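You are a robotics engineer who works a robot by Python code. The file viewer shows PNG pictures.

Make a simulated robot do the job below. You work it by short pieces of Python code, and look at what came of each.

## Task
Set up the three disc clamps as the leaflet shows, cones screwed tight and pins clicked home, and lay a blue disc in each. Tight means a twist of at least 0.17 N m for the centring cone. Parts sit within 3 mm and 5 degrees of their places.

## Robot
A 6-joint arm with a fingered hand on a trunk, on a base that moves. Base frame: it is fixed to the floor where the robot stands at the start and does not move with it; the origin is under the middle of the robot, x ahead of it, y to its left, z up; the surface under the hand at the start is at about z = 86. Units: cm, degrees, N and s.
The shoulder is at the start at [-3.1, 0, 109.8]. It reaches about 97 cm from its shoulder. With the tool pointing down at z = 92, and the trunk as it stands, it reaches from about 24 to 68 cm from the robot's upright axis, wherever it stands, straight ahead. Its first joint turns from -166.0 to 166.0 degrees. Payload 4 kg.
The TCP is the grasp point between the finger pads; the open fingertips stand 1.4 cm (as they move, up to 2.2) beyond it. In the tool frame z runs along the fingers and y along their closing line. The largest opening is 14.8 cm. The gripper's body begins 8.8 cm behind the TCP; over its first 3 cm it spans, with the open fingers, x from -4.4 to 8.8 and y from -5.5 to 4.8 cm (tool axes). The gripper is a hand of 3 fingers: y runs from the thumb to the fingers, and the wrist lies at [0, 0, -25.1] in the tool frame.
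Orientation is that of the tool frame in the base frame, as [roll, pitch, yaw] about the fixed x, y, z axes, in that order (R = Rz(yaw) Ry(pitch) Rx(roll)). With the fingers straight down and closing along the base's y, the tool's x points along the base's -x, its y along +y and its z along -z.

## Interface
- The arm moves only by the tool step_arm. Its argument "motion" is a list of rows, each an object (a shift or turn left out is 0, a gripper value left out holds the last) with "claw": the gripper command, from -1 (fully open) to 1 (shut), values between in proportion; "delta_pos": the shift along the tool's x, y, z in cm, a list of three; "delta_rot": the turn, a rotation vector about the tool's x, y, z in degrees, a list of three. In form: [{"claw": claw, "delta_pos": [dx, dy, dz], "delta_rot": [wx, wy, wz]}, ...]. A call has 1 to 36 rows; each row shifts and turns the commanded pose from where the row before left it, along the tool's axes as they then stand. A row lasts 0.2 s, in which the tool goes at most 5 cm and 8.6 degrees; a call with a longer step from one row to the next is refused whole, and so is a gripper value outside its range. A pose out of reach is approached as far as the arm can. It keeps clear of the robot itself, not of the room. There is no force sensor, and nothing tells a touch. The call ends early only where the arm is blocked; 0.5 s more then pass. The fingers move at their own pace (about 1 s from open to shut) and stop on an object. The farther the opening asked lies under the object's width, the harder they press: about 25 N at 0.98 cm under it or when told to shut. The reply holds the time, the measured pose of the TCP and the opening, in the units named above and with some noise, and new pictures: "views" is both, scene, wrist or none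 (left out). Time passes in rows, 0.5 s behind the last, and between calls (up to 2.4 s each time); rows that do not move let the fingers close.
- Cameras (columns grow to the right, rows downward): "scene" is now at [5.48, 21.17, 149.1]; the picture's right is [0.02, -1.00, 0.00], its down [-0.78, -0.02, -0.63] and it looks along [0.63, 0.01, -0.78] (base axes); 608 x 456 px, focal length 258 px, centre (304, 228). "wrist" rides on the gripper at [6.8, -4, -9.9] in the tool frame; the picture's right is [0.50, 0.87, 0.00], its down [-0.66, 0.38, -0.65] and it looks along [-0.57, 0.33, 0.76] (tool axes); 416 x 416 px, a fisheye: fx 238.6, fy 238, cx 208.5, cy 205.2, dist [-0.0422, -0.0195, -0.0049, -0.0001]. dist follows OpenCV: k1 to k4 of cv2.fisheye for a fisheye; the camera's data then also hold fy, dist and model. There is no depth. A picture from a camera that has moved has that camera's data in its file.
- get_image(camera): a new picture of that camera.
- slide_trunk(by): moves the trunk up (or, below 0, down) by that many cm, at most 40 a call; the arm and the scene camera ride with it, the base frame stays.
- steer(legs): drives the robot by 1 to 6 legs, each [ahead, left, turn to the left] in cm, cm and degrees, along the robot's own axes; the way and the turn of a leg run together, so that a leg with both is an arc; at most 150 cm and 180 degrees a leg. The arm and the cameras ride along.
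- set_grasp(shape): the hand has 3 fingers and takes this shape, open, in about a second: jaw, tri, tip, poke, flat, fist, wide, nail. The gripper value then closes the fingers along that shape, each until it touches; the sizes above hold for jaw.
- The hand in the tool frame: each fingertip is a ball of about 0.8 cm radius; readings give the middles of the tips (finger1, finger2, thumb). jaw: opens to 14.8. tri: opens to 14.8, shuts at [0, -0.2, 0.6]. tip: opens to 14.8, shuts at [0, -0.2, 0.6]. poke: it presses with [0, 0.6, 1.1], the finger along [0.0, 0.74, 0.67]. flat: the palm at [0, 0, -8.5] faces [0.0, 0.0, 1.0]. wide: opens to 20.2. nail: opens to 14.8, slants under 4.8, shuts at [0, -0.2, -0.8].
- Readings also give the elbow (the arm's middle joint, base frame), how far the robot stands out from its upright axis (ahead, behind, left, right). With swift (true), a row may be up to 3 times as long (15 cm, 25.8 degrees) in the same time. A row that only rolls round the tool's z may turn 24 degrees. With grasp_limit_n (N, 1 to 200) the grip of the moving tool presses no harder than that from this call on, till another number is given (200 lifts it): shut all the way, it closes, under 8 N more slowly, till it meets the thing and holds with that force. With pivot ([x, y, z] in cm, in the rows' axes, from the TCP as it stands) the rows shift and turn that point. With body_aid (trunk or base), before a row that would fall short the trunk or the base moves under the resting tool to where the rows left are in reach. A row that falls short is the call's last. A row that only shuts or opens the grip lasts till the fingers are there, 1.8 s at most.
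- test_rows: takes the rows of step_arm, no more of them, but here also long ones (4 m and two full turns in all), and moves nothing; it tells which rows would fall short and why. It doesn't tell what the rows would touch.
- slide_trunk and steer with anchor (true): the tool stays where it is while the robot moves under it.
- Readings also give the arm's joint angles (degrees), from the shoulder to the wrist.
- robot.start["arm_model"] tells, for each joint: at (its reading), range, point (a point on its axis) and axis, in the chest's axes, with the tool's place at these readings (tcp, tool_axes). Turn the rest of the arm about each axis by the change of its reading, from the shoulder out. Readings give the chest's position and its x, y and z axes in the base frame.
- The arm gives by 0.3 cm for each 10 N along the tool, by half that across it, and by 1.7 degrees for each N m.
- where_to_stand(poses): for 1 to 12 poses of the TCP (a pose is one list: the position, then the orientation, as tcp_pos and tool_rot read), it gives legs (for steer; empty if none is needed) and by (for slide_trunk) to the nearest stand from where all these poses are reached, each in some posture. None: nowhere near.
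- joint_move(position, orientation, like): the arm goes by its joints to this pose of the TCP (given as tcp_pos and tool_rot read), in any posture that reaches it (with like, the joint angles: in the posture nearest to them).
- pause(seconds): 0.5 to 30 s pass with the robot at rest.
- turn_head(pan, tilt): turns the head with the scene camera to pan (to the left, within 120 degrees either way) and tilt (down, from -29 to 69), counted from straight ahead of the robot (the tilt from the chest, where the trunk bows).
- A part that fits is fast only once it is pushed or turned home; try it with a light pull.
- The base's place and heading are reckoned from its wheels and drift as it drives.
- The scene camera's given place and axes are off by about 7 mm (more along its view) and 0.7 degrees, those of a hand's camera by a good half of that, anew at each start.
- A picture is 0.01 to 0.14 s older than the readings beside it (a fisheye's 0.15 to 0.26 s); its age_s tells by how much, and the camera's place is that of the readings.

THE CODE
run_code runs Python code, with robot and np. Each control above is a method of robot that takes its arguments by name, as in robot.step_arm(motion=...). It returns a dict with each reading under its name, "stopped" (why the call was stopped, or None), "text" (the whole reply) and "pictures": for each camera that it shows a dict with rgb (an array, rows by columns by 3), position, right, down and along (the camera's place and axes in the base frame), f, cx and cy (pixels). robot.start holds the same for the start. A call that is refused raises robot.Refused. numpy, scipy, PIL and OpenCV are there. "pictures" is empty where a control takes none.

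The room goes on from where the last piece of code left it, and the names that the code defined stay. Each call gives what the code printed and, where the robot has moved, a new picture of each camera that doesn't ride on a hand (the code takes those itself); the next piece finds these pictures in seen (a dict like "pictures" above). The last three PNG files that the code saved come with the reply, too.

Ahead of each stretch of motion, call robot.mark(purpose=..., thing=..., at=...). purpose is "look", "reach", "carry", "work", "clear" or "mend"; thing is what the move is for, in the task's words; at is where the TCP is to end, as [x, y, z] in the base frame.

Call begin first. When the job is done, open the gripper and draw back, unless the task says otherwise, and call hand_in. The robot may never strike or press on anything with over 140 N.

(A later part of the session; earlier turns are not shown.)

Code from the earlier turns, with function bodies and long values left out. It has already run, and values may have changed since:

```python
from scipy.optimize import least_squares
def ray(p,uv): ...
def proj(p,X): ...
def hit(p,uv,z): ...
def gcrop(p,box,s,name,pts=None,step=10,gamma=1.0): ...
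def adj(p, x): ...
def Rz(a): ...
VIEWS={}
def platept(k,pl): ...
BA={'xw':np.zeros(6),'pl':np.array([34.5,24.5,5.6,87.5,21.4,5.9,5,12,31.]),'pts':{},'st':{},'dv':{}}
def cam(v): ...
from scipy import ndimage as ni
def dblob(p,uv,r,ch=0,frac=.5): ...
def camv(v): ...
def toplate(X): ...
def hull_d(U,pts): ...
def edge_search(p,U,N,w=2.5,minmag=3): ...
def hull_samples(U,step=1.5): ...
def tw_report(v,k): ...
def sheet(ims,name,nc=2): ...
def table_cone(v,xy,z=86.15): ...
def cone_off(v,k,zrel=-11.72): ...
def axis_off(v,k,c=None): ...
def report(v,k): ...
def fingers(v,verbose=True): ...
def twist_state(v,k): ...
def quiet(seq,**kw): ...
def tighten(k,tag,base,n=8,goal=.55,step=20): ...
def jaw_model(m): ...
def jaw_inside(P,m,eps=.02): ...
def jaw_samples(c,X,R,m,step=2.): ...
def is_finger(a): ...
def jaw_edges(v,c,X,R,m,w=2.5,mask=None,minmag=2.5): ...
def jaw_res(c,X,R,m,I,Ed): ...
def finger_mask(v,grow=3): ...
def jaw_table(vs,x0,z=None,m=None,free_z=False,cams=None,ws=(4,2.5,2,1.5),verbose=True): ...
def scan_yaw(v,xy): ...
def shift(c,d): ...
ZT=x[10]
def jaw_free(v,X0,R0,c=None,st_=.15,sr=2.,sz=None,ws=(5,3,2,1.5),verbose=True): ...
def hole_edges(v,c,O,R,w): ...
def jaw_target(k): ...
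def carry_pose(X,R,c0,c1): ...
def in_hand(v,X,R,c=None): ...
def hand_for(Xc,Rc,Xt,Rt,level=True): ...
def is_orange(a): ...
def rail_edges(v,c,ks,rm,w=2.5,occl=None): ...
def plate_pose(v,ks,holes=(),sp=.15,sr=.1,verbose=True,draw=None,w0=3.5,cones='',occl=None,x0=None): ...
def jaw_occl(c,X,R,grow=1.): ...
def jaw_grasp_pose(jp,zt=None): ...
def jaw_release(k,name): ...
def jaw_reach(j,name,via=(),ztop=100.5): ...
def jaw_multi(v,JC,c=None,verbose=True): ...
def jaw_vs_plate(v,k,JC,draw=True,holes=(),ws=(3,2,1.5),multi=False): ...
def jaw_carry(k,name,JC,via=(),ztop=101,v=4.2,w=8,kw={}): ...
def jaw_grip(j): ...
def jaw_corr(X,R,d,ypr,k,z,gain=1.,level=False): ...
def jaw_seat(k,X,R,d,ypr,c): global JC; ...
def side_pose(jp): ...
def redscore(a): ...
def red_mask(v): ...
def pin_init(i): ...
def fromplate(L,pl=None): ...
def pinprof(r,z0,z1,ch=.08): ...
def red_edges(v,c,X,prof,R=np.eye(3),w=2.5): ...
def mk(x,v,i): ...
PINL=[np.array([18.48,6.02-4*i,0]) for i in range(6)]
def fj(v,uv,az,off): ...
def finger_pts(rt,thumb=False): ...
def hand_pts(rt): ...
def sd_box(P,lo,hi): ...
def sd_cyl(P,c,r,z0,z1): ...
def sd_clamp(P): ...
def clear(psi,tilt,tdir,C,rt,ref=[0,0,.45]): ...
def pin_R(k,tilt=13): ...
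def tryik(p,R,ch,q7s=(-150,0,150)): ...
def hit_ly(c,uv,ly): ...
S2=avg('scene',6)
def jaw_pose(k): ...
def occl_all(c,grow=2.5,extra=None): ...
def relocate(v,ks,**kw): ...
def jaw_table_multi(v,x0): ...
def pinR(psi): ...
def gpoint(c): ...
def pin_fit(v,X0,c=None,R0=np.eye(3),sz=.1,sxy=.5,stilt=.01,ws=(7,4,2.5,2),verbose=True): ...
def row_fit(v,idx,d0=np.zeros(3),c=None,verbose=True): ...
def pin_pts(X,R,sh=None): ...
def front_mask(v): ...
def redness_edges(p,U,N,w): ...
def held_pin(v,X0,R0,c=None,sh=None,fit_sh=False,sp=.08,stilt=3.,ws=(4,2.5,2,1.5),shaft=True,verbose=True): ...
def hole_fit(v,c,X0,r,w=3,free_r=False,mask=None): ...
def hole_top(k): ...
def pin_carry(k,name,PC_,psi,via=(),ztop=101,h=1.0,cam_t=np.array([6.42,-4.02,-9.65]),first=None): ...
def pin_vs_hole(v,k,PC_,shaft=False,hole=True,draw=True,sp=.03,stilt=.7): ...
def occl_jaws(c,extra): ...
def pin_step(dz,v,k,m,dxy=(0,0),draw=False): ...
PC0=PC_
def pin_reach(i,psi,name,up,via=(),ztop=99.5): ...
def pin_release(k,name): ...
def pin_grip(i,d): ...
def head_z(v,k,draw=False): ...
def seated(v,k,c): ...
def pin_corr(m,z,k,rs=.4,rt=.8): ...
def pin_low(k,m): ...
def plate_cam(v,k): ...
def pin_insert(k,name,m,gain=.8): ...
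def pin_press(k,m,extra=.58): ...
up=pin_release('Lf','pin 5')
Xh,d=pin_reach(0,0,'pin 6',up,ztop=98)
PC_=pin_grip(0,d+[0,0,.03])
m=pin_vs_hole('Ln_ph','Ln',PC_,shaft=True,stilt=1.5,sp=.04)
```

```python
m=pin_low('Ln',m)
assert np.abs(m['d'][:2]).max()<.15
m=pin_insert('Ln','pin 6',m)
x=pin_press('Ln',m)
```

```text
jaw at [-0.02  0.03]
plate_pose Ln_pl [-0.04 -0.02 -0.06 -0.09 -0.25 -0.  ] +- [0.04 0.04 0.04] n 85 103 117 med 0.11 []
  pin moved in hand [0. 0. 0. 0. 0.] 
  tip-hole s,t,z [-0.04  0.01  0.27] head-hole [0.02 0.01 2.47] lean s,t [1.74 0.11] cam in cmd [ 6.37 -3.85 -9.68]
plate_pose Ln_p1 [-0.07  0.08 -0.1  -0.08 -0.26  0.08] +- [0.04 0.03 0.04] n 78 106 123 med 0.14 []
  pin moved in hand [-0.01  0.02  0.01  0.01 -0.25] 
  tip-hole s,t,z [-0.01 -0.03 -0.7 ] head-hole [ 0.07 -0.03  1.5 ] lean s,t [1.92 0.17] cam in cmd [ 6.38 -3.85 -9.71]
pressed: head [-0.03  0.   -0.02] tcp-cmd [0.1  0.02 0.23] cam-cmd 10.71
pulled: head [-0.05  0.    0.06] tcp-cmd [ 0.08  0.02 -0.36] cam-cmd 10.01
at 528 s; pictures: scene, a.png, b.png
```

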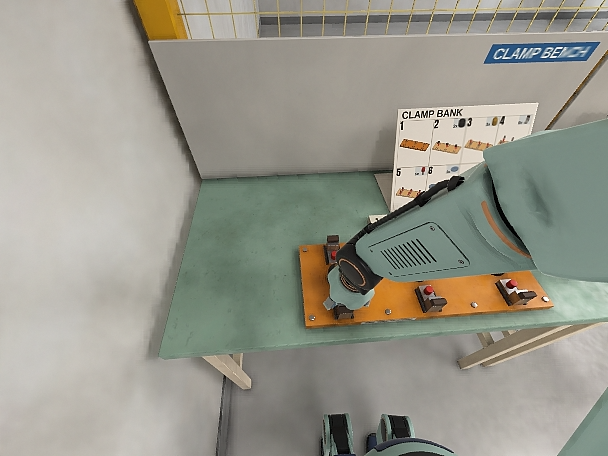

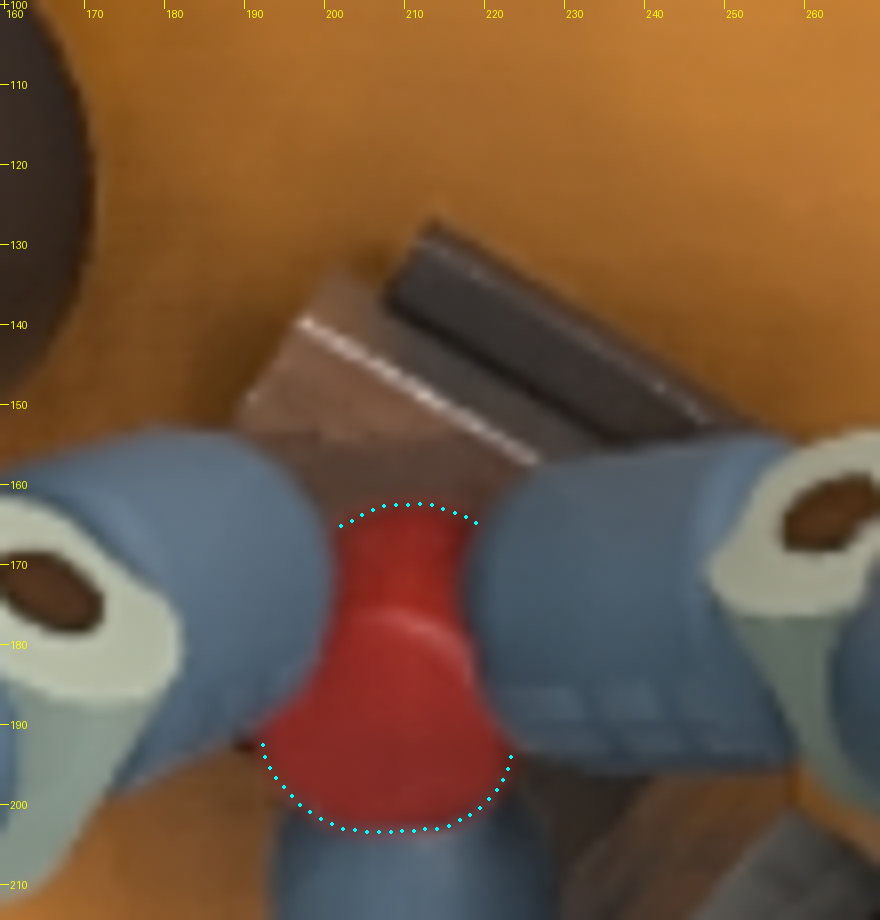

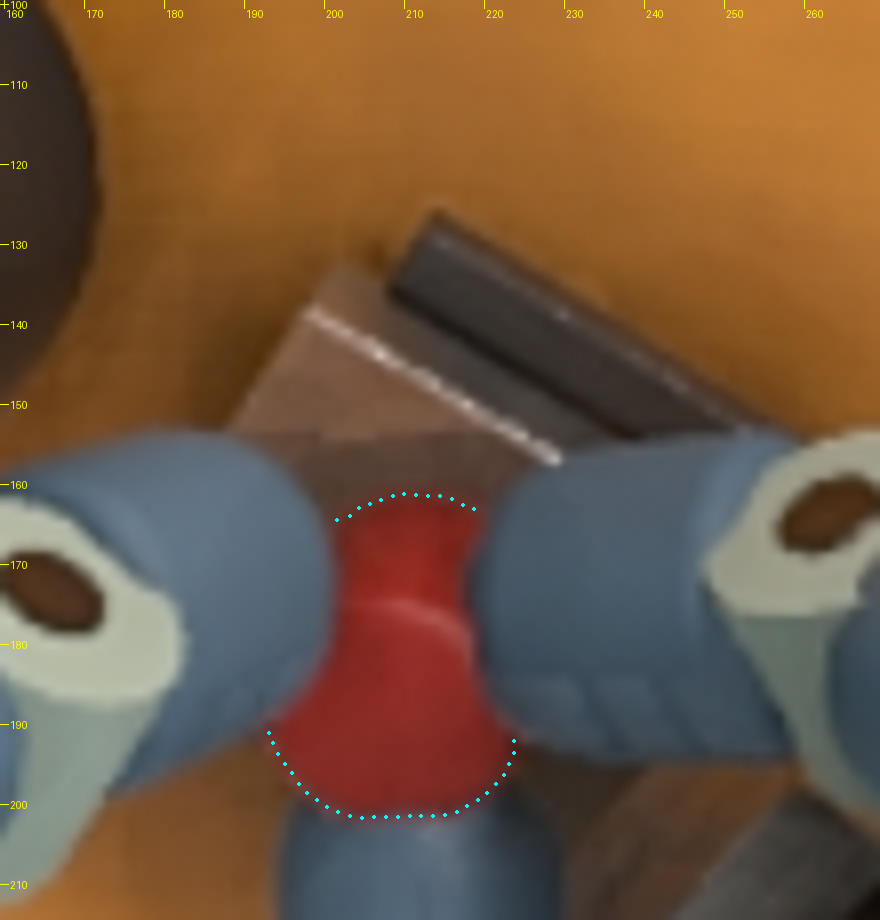

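```python
S0=robot.start['pictures']['scene']
gcrop(S0,(330,170,500,310),7,'a.png',step=10)
gcrop(S2,(500,170,608,300),8,'b.png',step=10)
print({k:np.round(S0[k],2) for k in ('position','right','down','along')}, globals().get('xs'), globals().get('XS'))
cand=[]
for v in VIEWS:
    c=cam(v);u=proj(c,np.array([40,-20,96.]))
    if 15<u[0]<400 and 5<u[1]<340 and np.hypot(*(u-208))<225: cand.append((v,np.round(u).tolist(),round(np.linalg.norm(c['position']-[40,-20,96]))))
print(cand)
```

```text
{'position': array([  5.48,  21.17, 149.1 ]), 'right': array([ 0.02, -1.  ,  0.  ]), 'down': array([-0.78, -0.02, -0.63]), 'along': array([ 0.63,  0.01, -0.78])} [68.84 56.61 11.61 86.03] None
[('R_lo', [218.0, 330.0], 34), ('c1_pre', [236.0, 277.0], 75), ('Lc_hi', [203.0, 186.0], 60), ('Lc_hi2', [202.0, 184.0], 60), ('Lc_on', [219.0, 238.0], 60), ('Lc_on2', [221.0, 245.0], 60), ('Lc_on3', [221.0, 245.0], 60), ('Lc_t2', [203.0, 216.0], 60), ('Lc_t3', [201.0, 221.0], 60), ('Lc_t4', [201.0, 220.0], 60), ('Lc_t5', [201.0, 221.0], 60), ('Lw6', [378.0, 338.0], 73), ('Mc_hi', [44.0, 62.0], 42), ('Mc_lo', [56.0, 78.0], 41), ('Mc_on', [62.0, 88.0], 41), ('Mc_t1', [201.0, 178.0], 39), ('Mc_t2', [205.0, 193.0], 39), ('Mc_t3', [204.0, 189.0], 39), ('Mc_t4', [204.0, 189.0], 39), ('Mx0', [20.0, 317.0], 51), ('My2', [367.0, 334.0], 52), ('My3', [391.0, 321.0], 51), ('Rc_t1', [104.0, 19.0], 19), ('Rc_t2', [104.0, 25.0], 19), ('Rc_t4', [103.0, 24.0], 19), ('Rw0', [360.0, 315.0], 31), ('Rz0', [392.0, 294.0], 30), ('j4_pre', [228.0, 250.0], 75), ('j4_grasp', [264.0, 324.0], 74), ('Rf_lo', [29.0, 77.0], 20), ('Rf_seat', [36.0, 83.0], 20), ('Rf_rel', [36.0, 84.0], 20), ('j2_pre', [234.0, 249.0], 95), ('j2_grasp', [266.0, 301.0], 94), ('Mf_hov', [28.0, 103.0], 42), ('Mf_lo', [49.0, 119.0], 41), ('Mf_seat',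 [54.0, 125.0], 41), ('Mf_rel', [54.0, 124.0], 41), ('j5_pre', [186.0, 177.0], 75), ('j5_grasp', [230.0, 231.0], 74), ('Lf_hov', [42.0, 116.0], 62), ('Lf_lo', [62.0, 136.0], 62), ('Lf_seat', [66.0, 139.0], 62), ('Lf_rel', [69.0, 139.0], 62), ('Lf_up', [44.0, 73.0], 65), ('j1_pre', [184.0, 308.0], 87), ('Rn_pl', [270.0, 17.0], 20), ('Rn_p1', [265.0, 37.0], 20), ('Rn_p2', [257.0, 57.0], 20), ('Rn_p3', [257.0, 60.0], 20), ('Rn_p4', [252.0, 73.0], 20), ('Rn_p5', [250.0, 81.0], 19), ('Rn_p6', [252.0, 75.0], 19), ('Rn_prel', [254.0, 70.0], 19), ('Mn_ph', [253.0, 119.0], 40), ('Mn_pl', [246.0, 132.0], 40), ('Mn_p1', [236.0, 152.0], 40), ('Mn_p5', [216.0, 190.0], 40), ('Mn_p6', [219.0, 186.0], 40), ('Mn_p7', [221.0, 181.0], 40), ('p3_pre', [65.0, 338.0], 50), ('Rf_ph', [75.0, 313.0], 32), ('Rf_pl', [75.0, 314.0], 33), ('Rf_p1', [73.0, 319.0], 32), ('Rf_p5', [68.0, 329.0], 32), ('Rf_p6', [69.0, 329.0], 32), ('Rf_p7', [69.0, 328.0], 32), ('Mf_ph', [75.0, 340.0], 53), ('Mf_pl', [75.0, 340.0], 53), ('Ln_ph', [230.0, 169.0], 61), ('Ln_pl', [224.0, 179.0], 61), ('Ln_p1', [215.0, 194.0], 61), ('Ln_p5', [199.0, 221.0], 60), ('Ln_p6', [203.0, 215.0], 60)]
at 528 s; pictures: a.png, b.png
```

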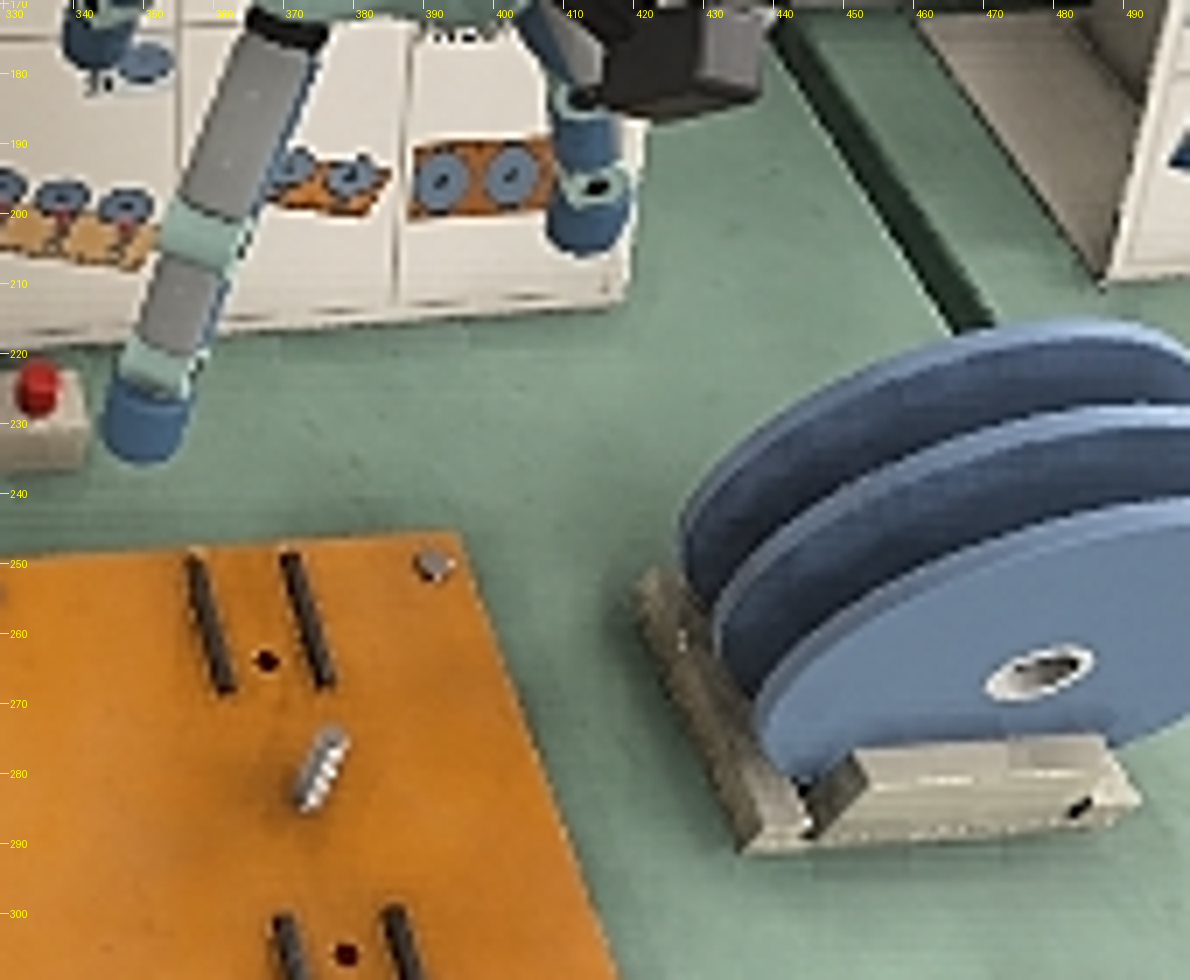

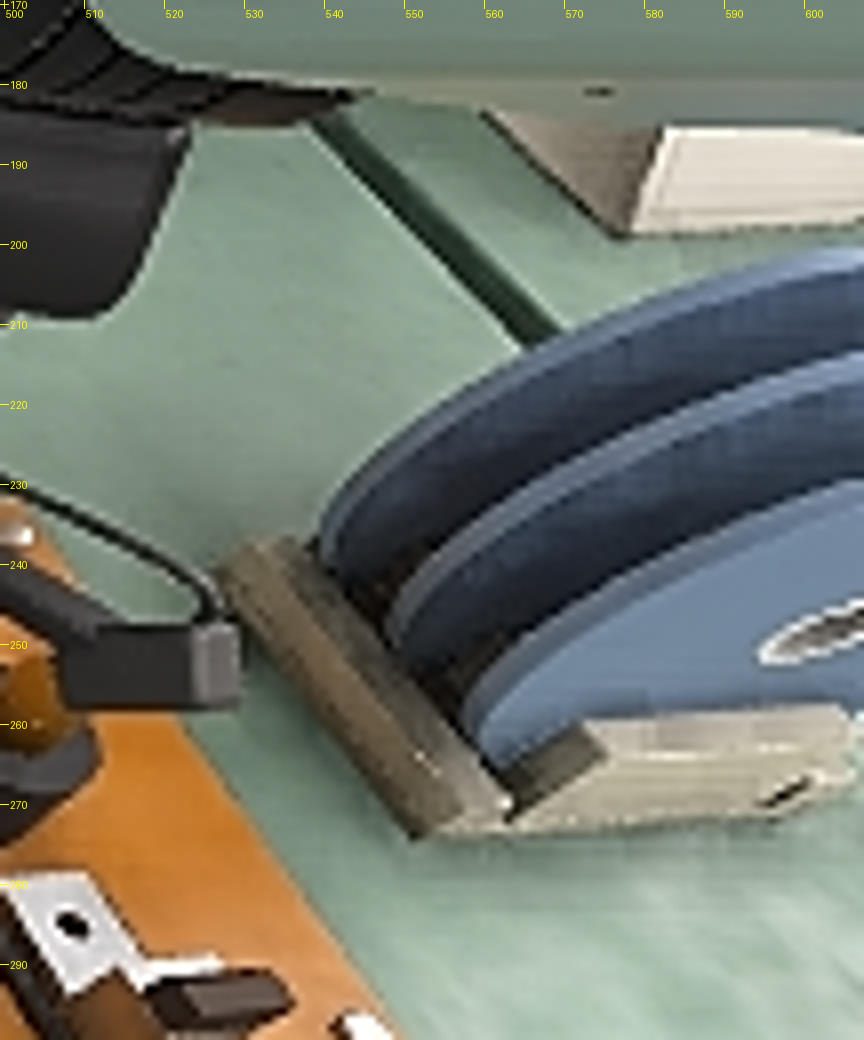

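```python
sheet([gcrop(VIEWS['Rf_lo'],(0,0,160,200),5,None,gamma=.8,step=20),gcrop(VIEWS['Rc_t2'],(20,0,180,200),5,None,gamma=.8,step=20)],'a.png')
sheet([gcrop(VIEWS['Rf_ph'],(30,200,190,370),5,None,gamma=.8,step=20),gcrop(VIEWS['Rz0'],(256,180,416,350),5,None,gamma=.8,step=20)],'b.png')
gcrop(S0,(410,190,560,310),8,'c.png',step=10)
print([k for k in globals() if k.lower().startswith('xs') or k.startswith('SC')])
```

```text
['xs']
at 528 s; pictures: a.png, b.png, c.png
```

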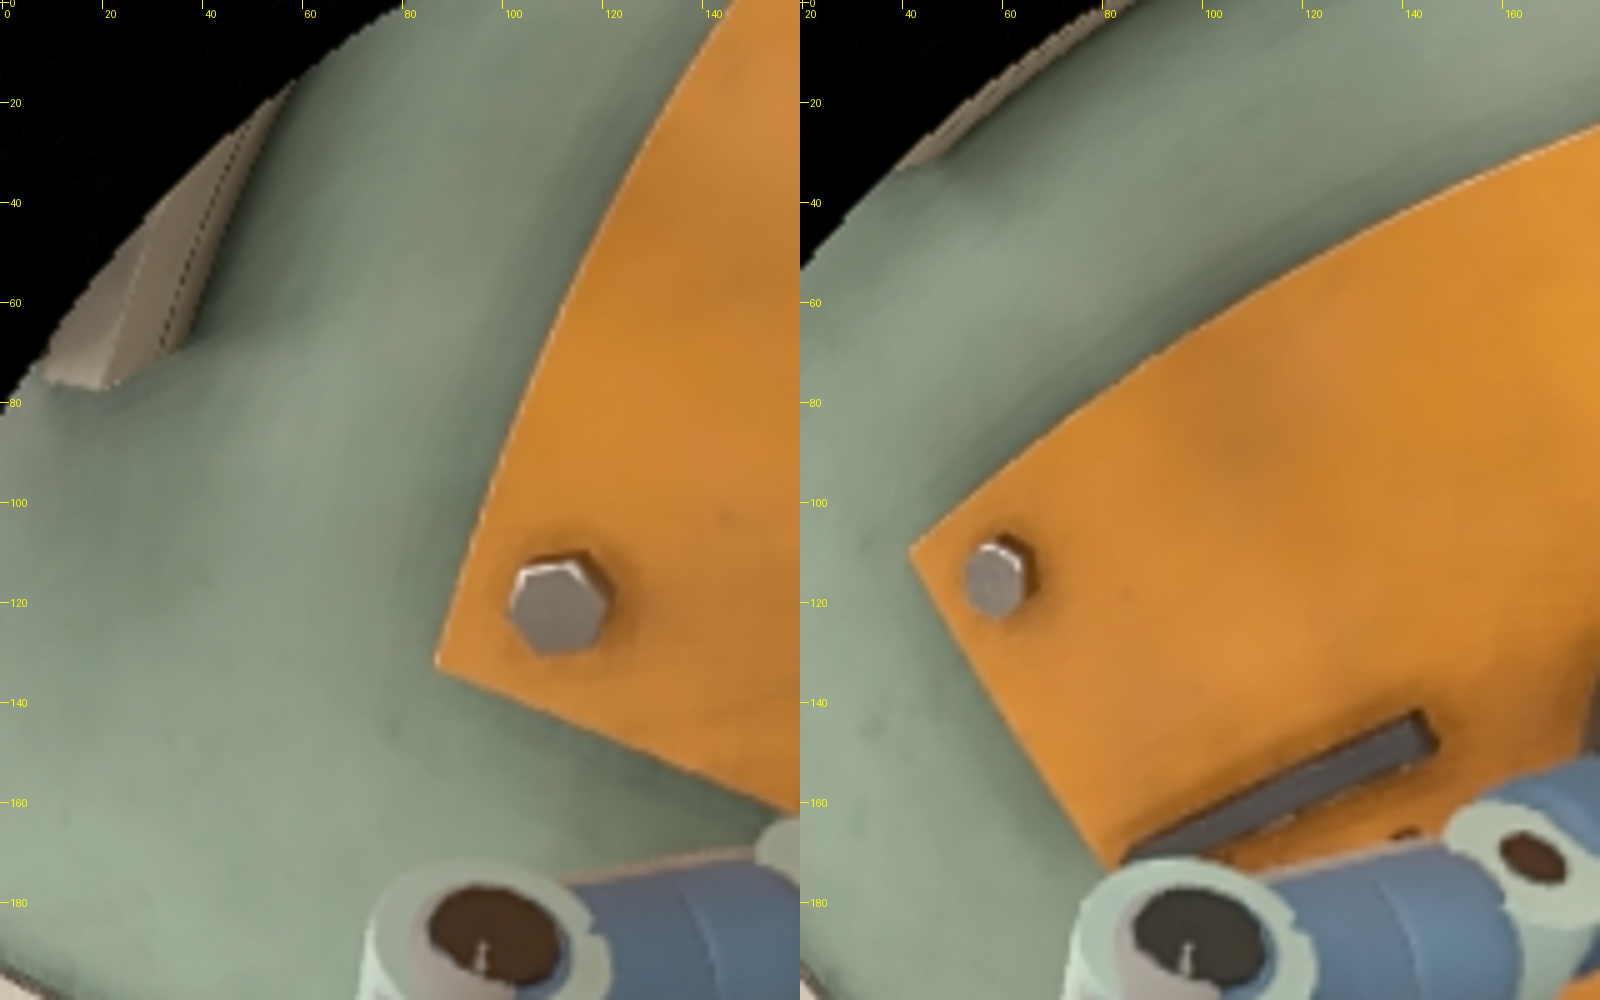

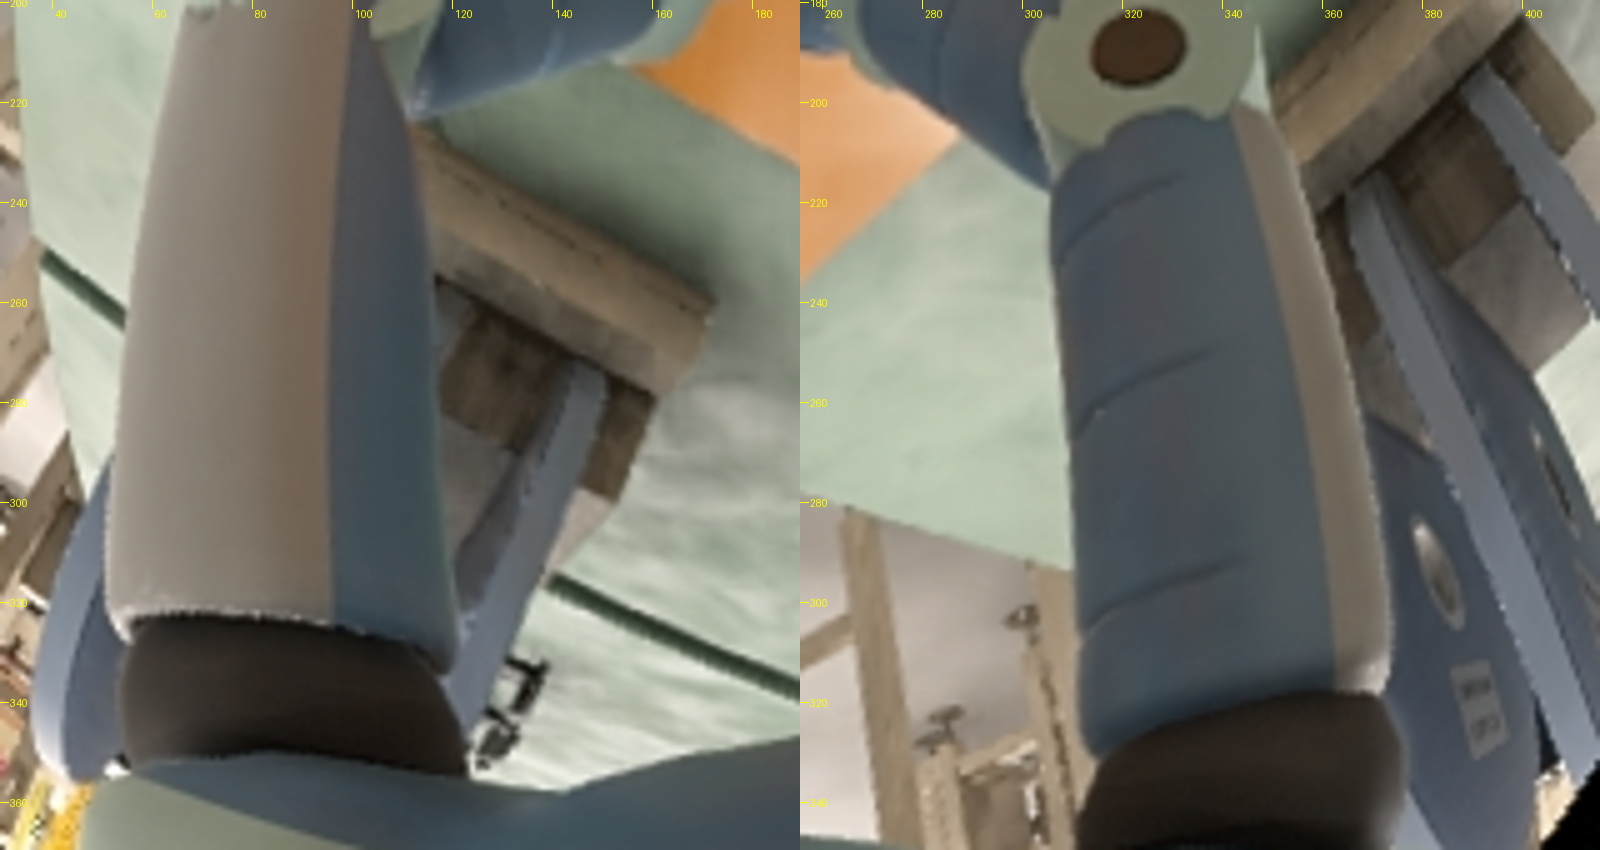

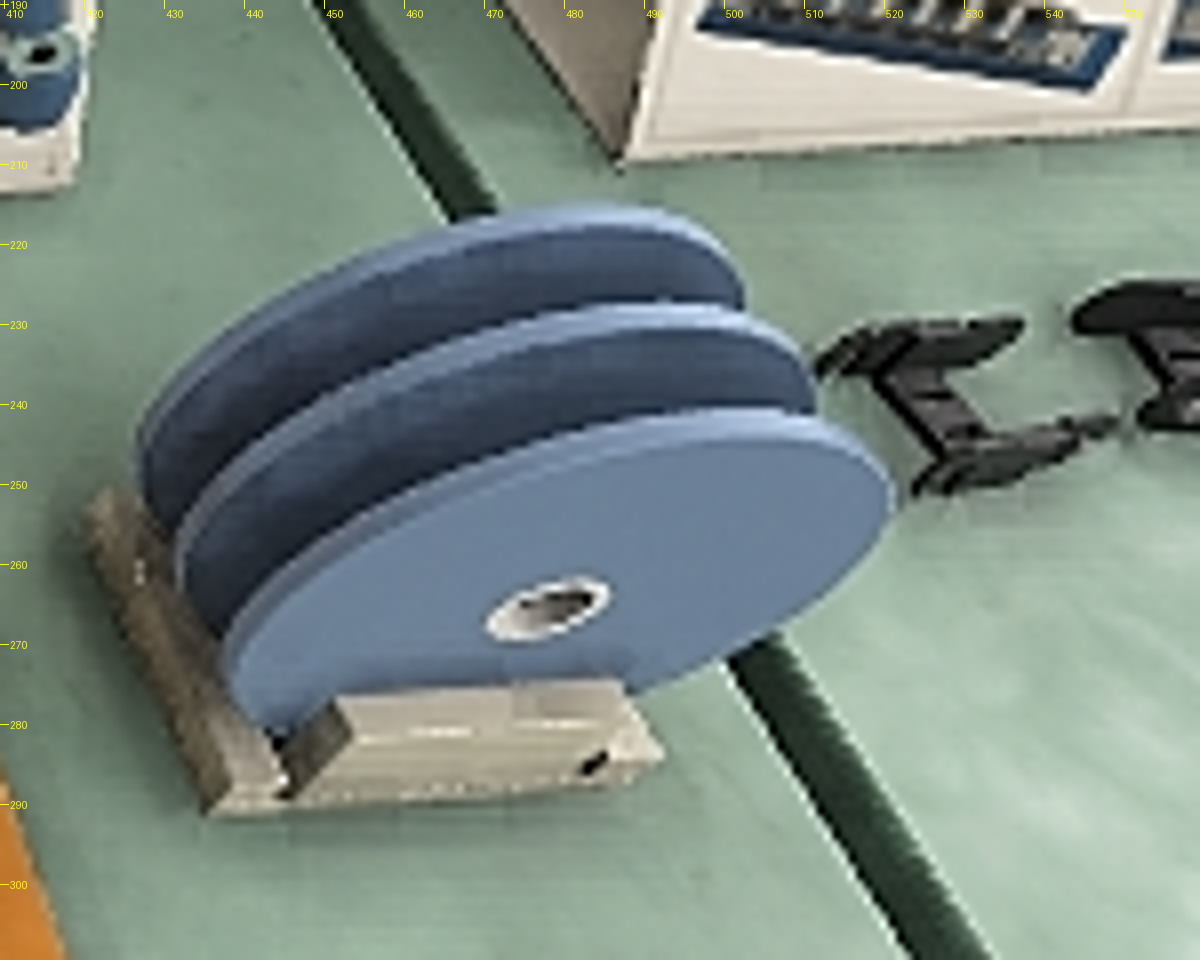

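```python
def scene_cal(S,pts,x0=np.zeros(6),sp=1.,sr=1.):
    s=least_squares(lambda x:np.r_[np.concatenate([(proj(adj(S,x),X)-u)/.3 for X,u in pts]),x[:3]/sp,x[3:]/sr],x0,loss='soft_l1');print('cal',s.x,'rms px %.2f'%(np.std(s.fun[:-6])*.3));return adj(S,s.x),s.x
pts=[]
for k in ['Ln','Lf','Mn','Mf','Rn','Rf']:
    X=platept(k,BA['pl']);u=proj(S0,X);pts.append((X,u))
print([np.round(u,1) for X,u in pts])
gcrop(S0,(150,220,450,360),5,'a.png',step=10,pts=[u for X,u in pts]+[proj(S0,platept(k,BA['pl'])) for k in ['cornerLf','cornerLn','cornerRf','cornerRn']])
```

```text
[array([202.6, 317.6]), array([210.1, 274.2]), array([291.1, 311.1]), array([289.2, 269. ]), array([376.8, 304.8]), array([366.2, 263.9])]
at 528 s; pictures: a.png
```

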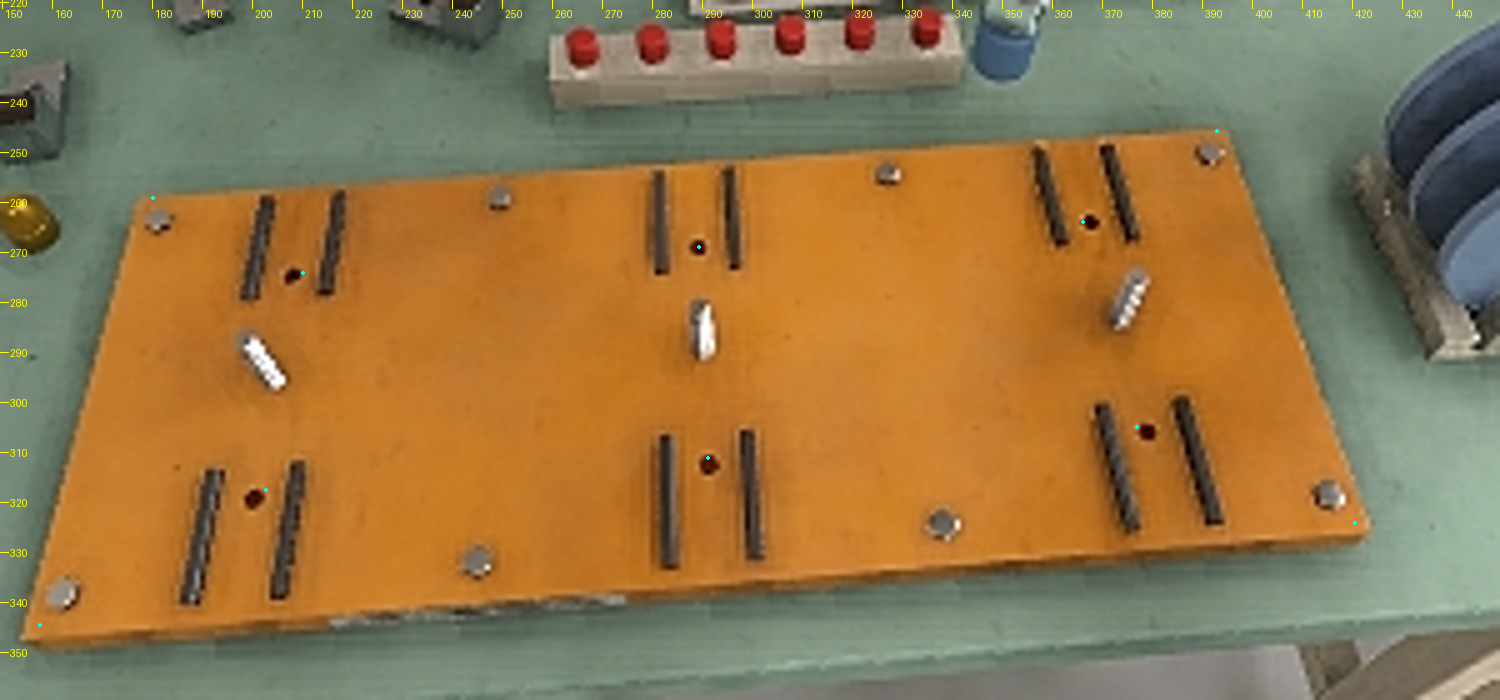

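```python
g0={'Ln':(200.3,319.2),'Lf':(208.2,274.6),'Mn':(291.2,312.4),'Mf':(289.2,269),'Rn':(378.8,305.8),'Rf':(367.6,264)}
pts=[(platept(k,BA['pl']),dblob(S0,u,4)) for k,u in g0.items()]
for i in range(6):
    m_=red_mask.__wrapped__ if False else None
a=S0['rgb'].astype(float);mm=(a[...,0]>2*a[...,1])&(a[...,2]>.6*a[...,1])&(a[...,0]>60);mm[:220]=0;mm[240:]=0
lab,n=ni.label(mm);cs=np.array(ni.center_of_mass(mm,lab,range(1,n+1)))[:,::-1];ar=ni.sum(mm,lab,range(1,n+1));cs=cs[ar>15];cs=cs[np.argsort(cs[:,0])];print(cs)
pts+=[(fromplate(PINL[i])+[0,0,89.66],cs[i]) for i in range(6)]
C0,XS0=scene_cal(S0,pts)
print([np.round(proj(C0,platept(k,BA['pl'])),1) for k in ['cornerLf','cornerLn','cornerRf','cornerRn']])
for nm,u,z in [('rack near-left',(435.5,291),ZT),('rack near right',(486,287.5),ZT),('rack far-left',(419.5,256),ZT)]: print(nm,toplate(hit(C0,u,z)))
def hit_lx(c,uv,lx):
    d=ray(c,uv);n=Rz(BA['pl'][2])[:,0];t=(lx-toplate(c['position'])[0])/(n@d);return toplate(c['position']+t*d)
for lx in (-3,-2,-1,0): print(lx,'hub',hit_lx(C0,(477.8,265.5),lx),'left',hit_lx(C0,(438.5,273),lx),'top',hit_lx(C0,(505,244.3),lx),'wall top',hit_lx(C0,(453,277),lx),hit_lx(C0,(486.5,274.5),lx))
```

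```text
[[266.28 228.72]
 [280.23 227.93]
 [293.91 226.97]
 [308.   225.97]
 [321.6  225.57]
 [335.24 224.52]]
cal [-0.3  -0.49  1.77 -0.62  0.18  0.01] rms px 0.13
[array([177.2, 259. ]), array([153.9, 347.4]), array([395. , 245.2]), array([423.9, 325.9])]
rack near-left [ -2.32 -37.08  86.12]
rack near right [ -2.37 -50.5   86.12]
rack far-left [  8.27 -36.7   86.12]
-3 hub [ -3.   -40.46  99.78] left [ -3.   -32.76  97.53] top [ -3.   -41.52 107.61] wall top [ -3.   -37.22  95.02] [ -3.  -45.1  95.1]
-2 hub [ -2.   -42.04  97.85] left [ -2.   -34.03  95.51] top [ -2.   -43.14 106.  ] wall top [ -2.   -38.66  92.9 ] [ -2.   -46.86  92.98]
-1 hub [ -1.   -43.61  95.92] left [ -1.   -35.29  93.49] top [ -1.   -44.75 104.38] wall top [ -1.   -40.11  90.78] [ -1.   -48.62  90.86]
0 hub [  0.   -45.18  93.99] left [ -0.   -36.56  91.47] top [ -0.   -46.37 102.76] wall top [ -0.   -41.55  88.66] [  0.   -50.38  88.75]
at 528 s; pictures: none, as the robot has not moved
```

```python
TH=np.radians(np.arange(0,360,3.))
def circ(C,n,r,th=TH):
    n=n/np.linalg.norm(n);a=np.cross([0,0,1.],n) if abs(n[2])<.9 else np.cross(n,[1.,0,0]);a/=np.linalg.norm(a);b=np.cross(n,a);return C+r*(np.outer(np.cos(th),a)+np.outer(np.sin(th),b))
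def curve_samples(U,step=2.):
    d=np.r_[0,np.cumsum(np.linalg.norm(np.diff(np.vstack([U,U[:1]]),axis=0),axis=1))];s=np.arange(0,d[-1],step);V=np.vstack([U,U[:1]])
    P=np.c_[np.interp(s,d,V[:,0]),np.interp(s,d,V[:,1])];T=np.roll(P,-1,0)-np.roll(P,1,0);T/=np.linalg.norm(T,axis=1)[:,None];N=np.c_[T[:,1],-T[:,0]]
    N*=np.sign(((P-P.mean(0))*N).sum(1))[:,None];return P,N
def rack_disc(x,i):
    n=Rz(BA['pl'][2]+x[6])@np.array([1.,0,0]);C=fromplate([x[0],x[1],x[2]])+n*x[5]*i;return C,n
def disc_curves(c,x):
    out=[]
    for i in range(3):
        C,n=rack_disc(x,i);out.append((proj(c,circ(C,n,x[3])),proj(c,circ(C+n*x[4],n,x[3]))))
    return out
x=np.array([-.88,-43.8,95.7,8.75,.8,3.45,0.]);C=C0;S=S0
def disc_edges_scene(S,C,x,w,vis):
    cv=disc_curves(C,x);D=[]
    for i in range(3):
        F,B=cv[i];both=np.vstack([F,B]);hid=lambda P:np.all([hull_d(np.vstack(cv[j]),P)>2 for j in range(i)]+[vis(P)],0)
        P,N=hull_samples(both);m=hid(P)
        if m.sum()>3: E,ok=edge_search(S,P[m],N[m],w);D.append((i,'h',E[ok]))
        P,N=curve_samples(F);m=hid(P)&(hull_d(both,P)<-1.8)
        if m.sum()>3: E,ok=edge_search(S,P[m],N[m],min(w,1.5));D.append((i,'f',E[ok]))
    return D
def disc_res(C,x,D):
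    cv=disc_curves(C,x);return np.concatenate([hull_d(np.vstack(cv[i]) if t=='h' else cv[i][0],E) for i,t,E in D])
vis0=lambda P:(P[:,1]<272)&~((P[:,0]<434)&(P[:,1]>250))
for w in (3,2,1.5):
    D=disc_edges_scene(S0,C0,x,w,vis0)
    s=least_squares(lambda x:np.r_[disc_res(C0,x,D)/.6,(x[1]+43.8)/.15,x[6]/1.],x,loss='cauchy');x=s.x;print(x,np.median(np.abs(s.fun))*.6)
DX=x.copy()
gcrop(S0,(410,200,540,300),9,'c.png',step=10,pts=np.vstack([np.vstack(c) for c in disc_curves(C0,x)]+[proj(C0,circ(*rack_disc(x,0),r_)) for r_ in (1.25,1.9)]))
for v,box,nm in [('Rf_ph',(20,230,180,380),'a.png'),('Rz0',(300,180,416,360),'b.png')]:
    c=plate_cam(v,'Rf') if v=='Rf_ph' else camv(v);gcrop(VIEWS[v],box,6,nm,step=20,pts=np.vstack([np.vstack(c_) for c_ in disc_curves(c,x)]))
```

```text
[ -0.86 -43.8   95.66   8.61   0.83   3.58  -0.17] 0.17567712395401713
[ -0.86 -43.8   95.66   8.62   0.84   3.58  -0.16] 0.14880698831211703
[ -0.86 -43.8   95.66   8.62   0.84   3.58  -0.15] 0.1382832129033318
plate_pose Rf_ph [-0.02 -0.02 -0.22  0.01 -0.19 -0.07] +- [0.05 0.03 0.04] n 88 99 112 med 0.17 []
at 528 s; pictures: c.png, a.png, b.png
```

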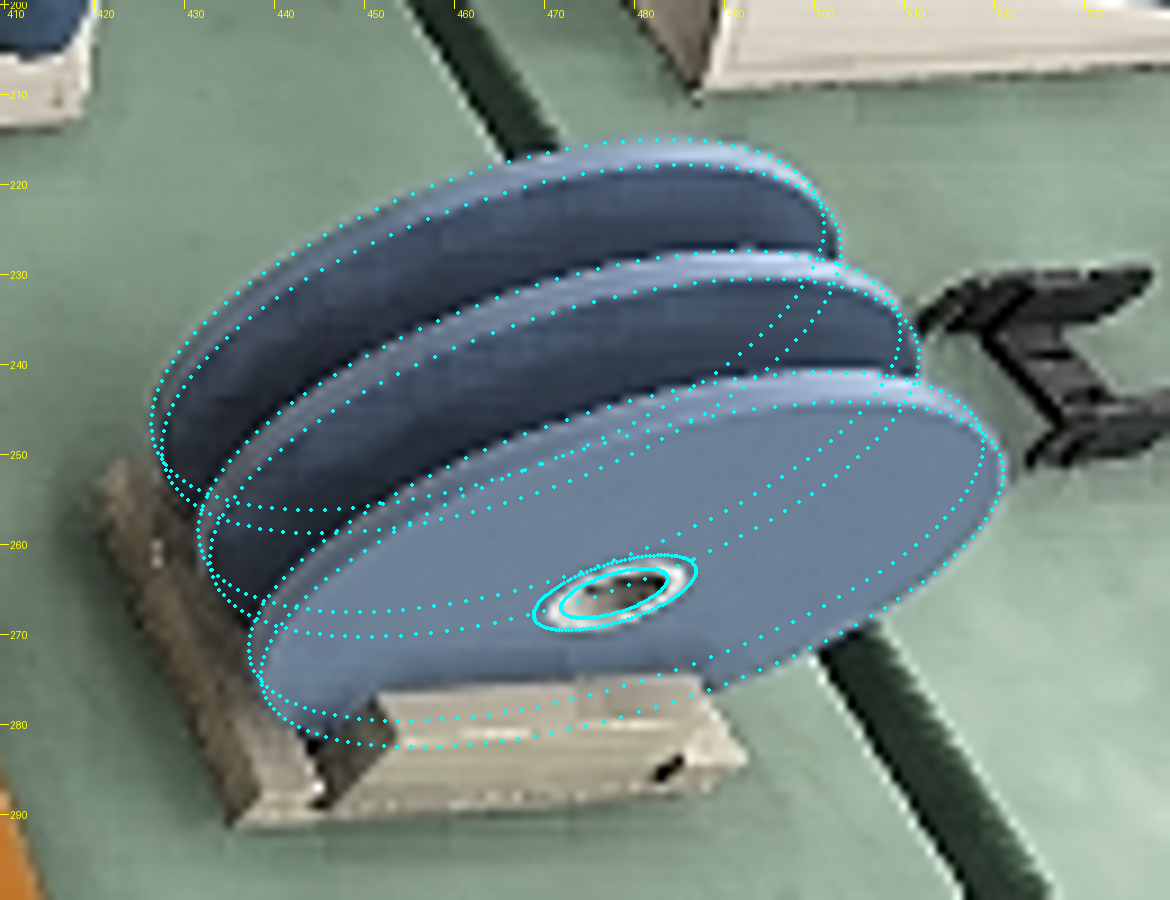

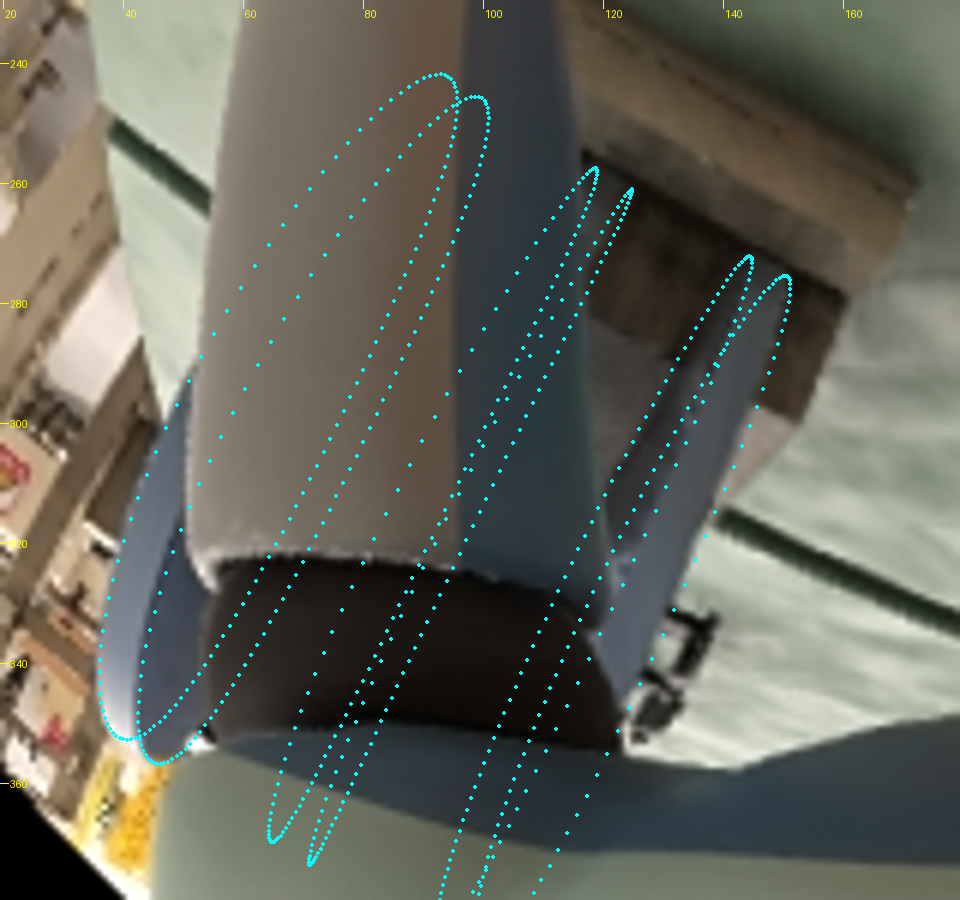

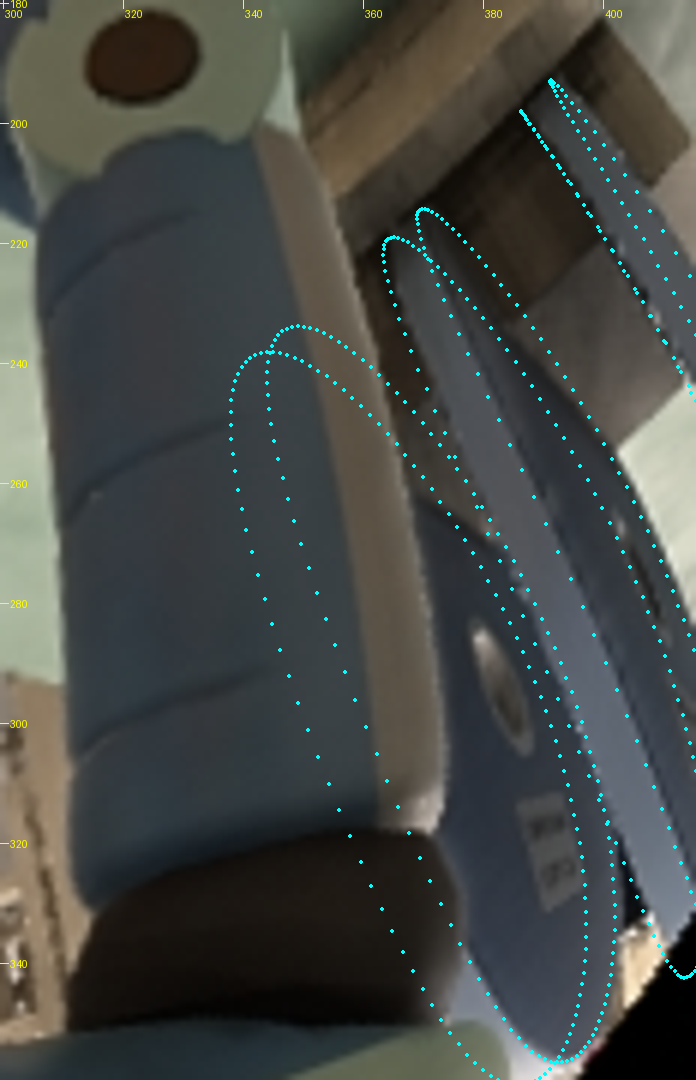

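```python
sheet([gcrop(VIEWS['p5_pre'],(20,0,220,120),4,None,step=20),gcrop(VIEWS['p4_pre'],(60,0,260,120),4,None,step=20),gcrop(VIEWS['Rf_ph'],(316,200,416,260),8,None,step=20),gcrop(VIEWS['leaf'],(110,240,210,300),8,None,step=20)],'a.png')
sheet([gcrop(VIEWS['Rf_rel'],(0,200,130,340),6,None,step=20),gcrop(VIEWS['p3_pre'],(230,200,360,340),6,None,step=20)],'b.png')
gcrop(VIEWS['Rz0'],(370,295,410,345),18,'c.png',gamma=.5)
```

```text
at 528 s; pictures: a.png, b.png, c.png
```

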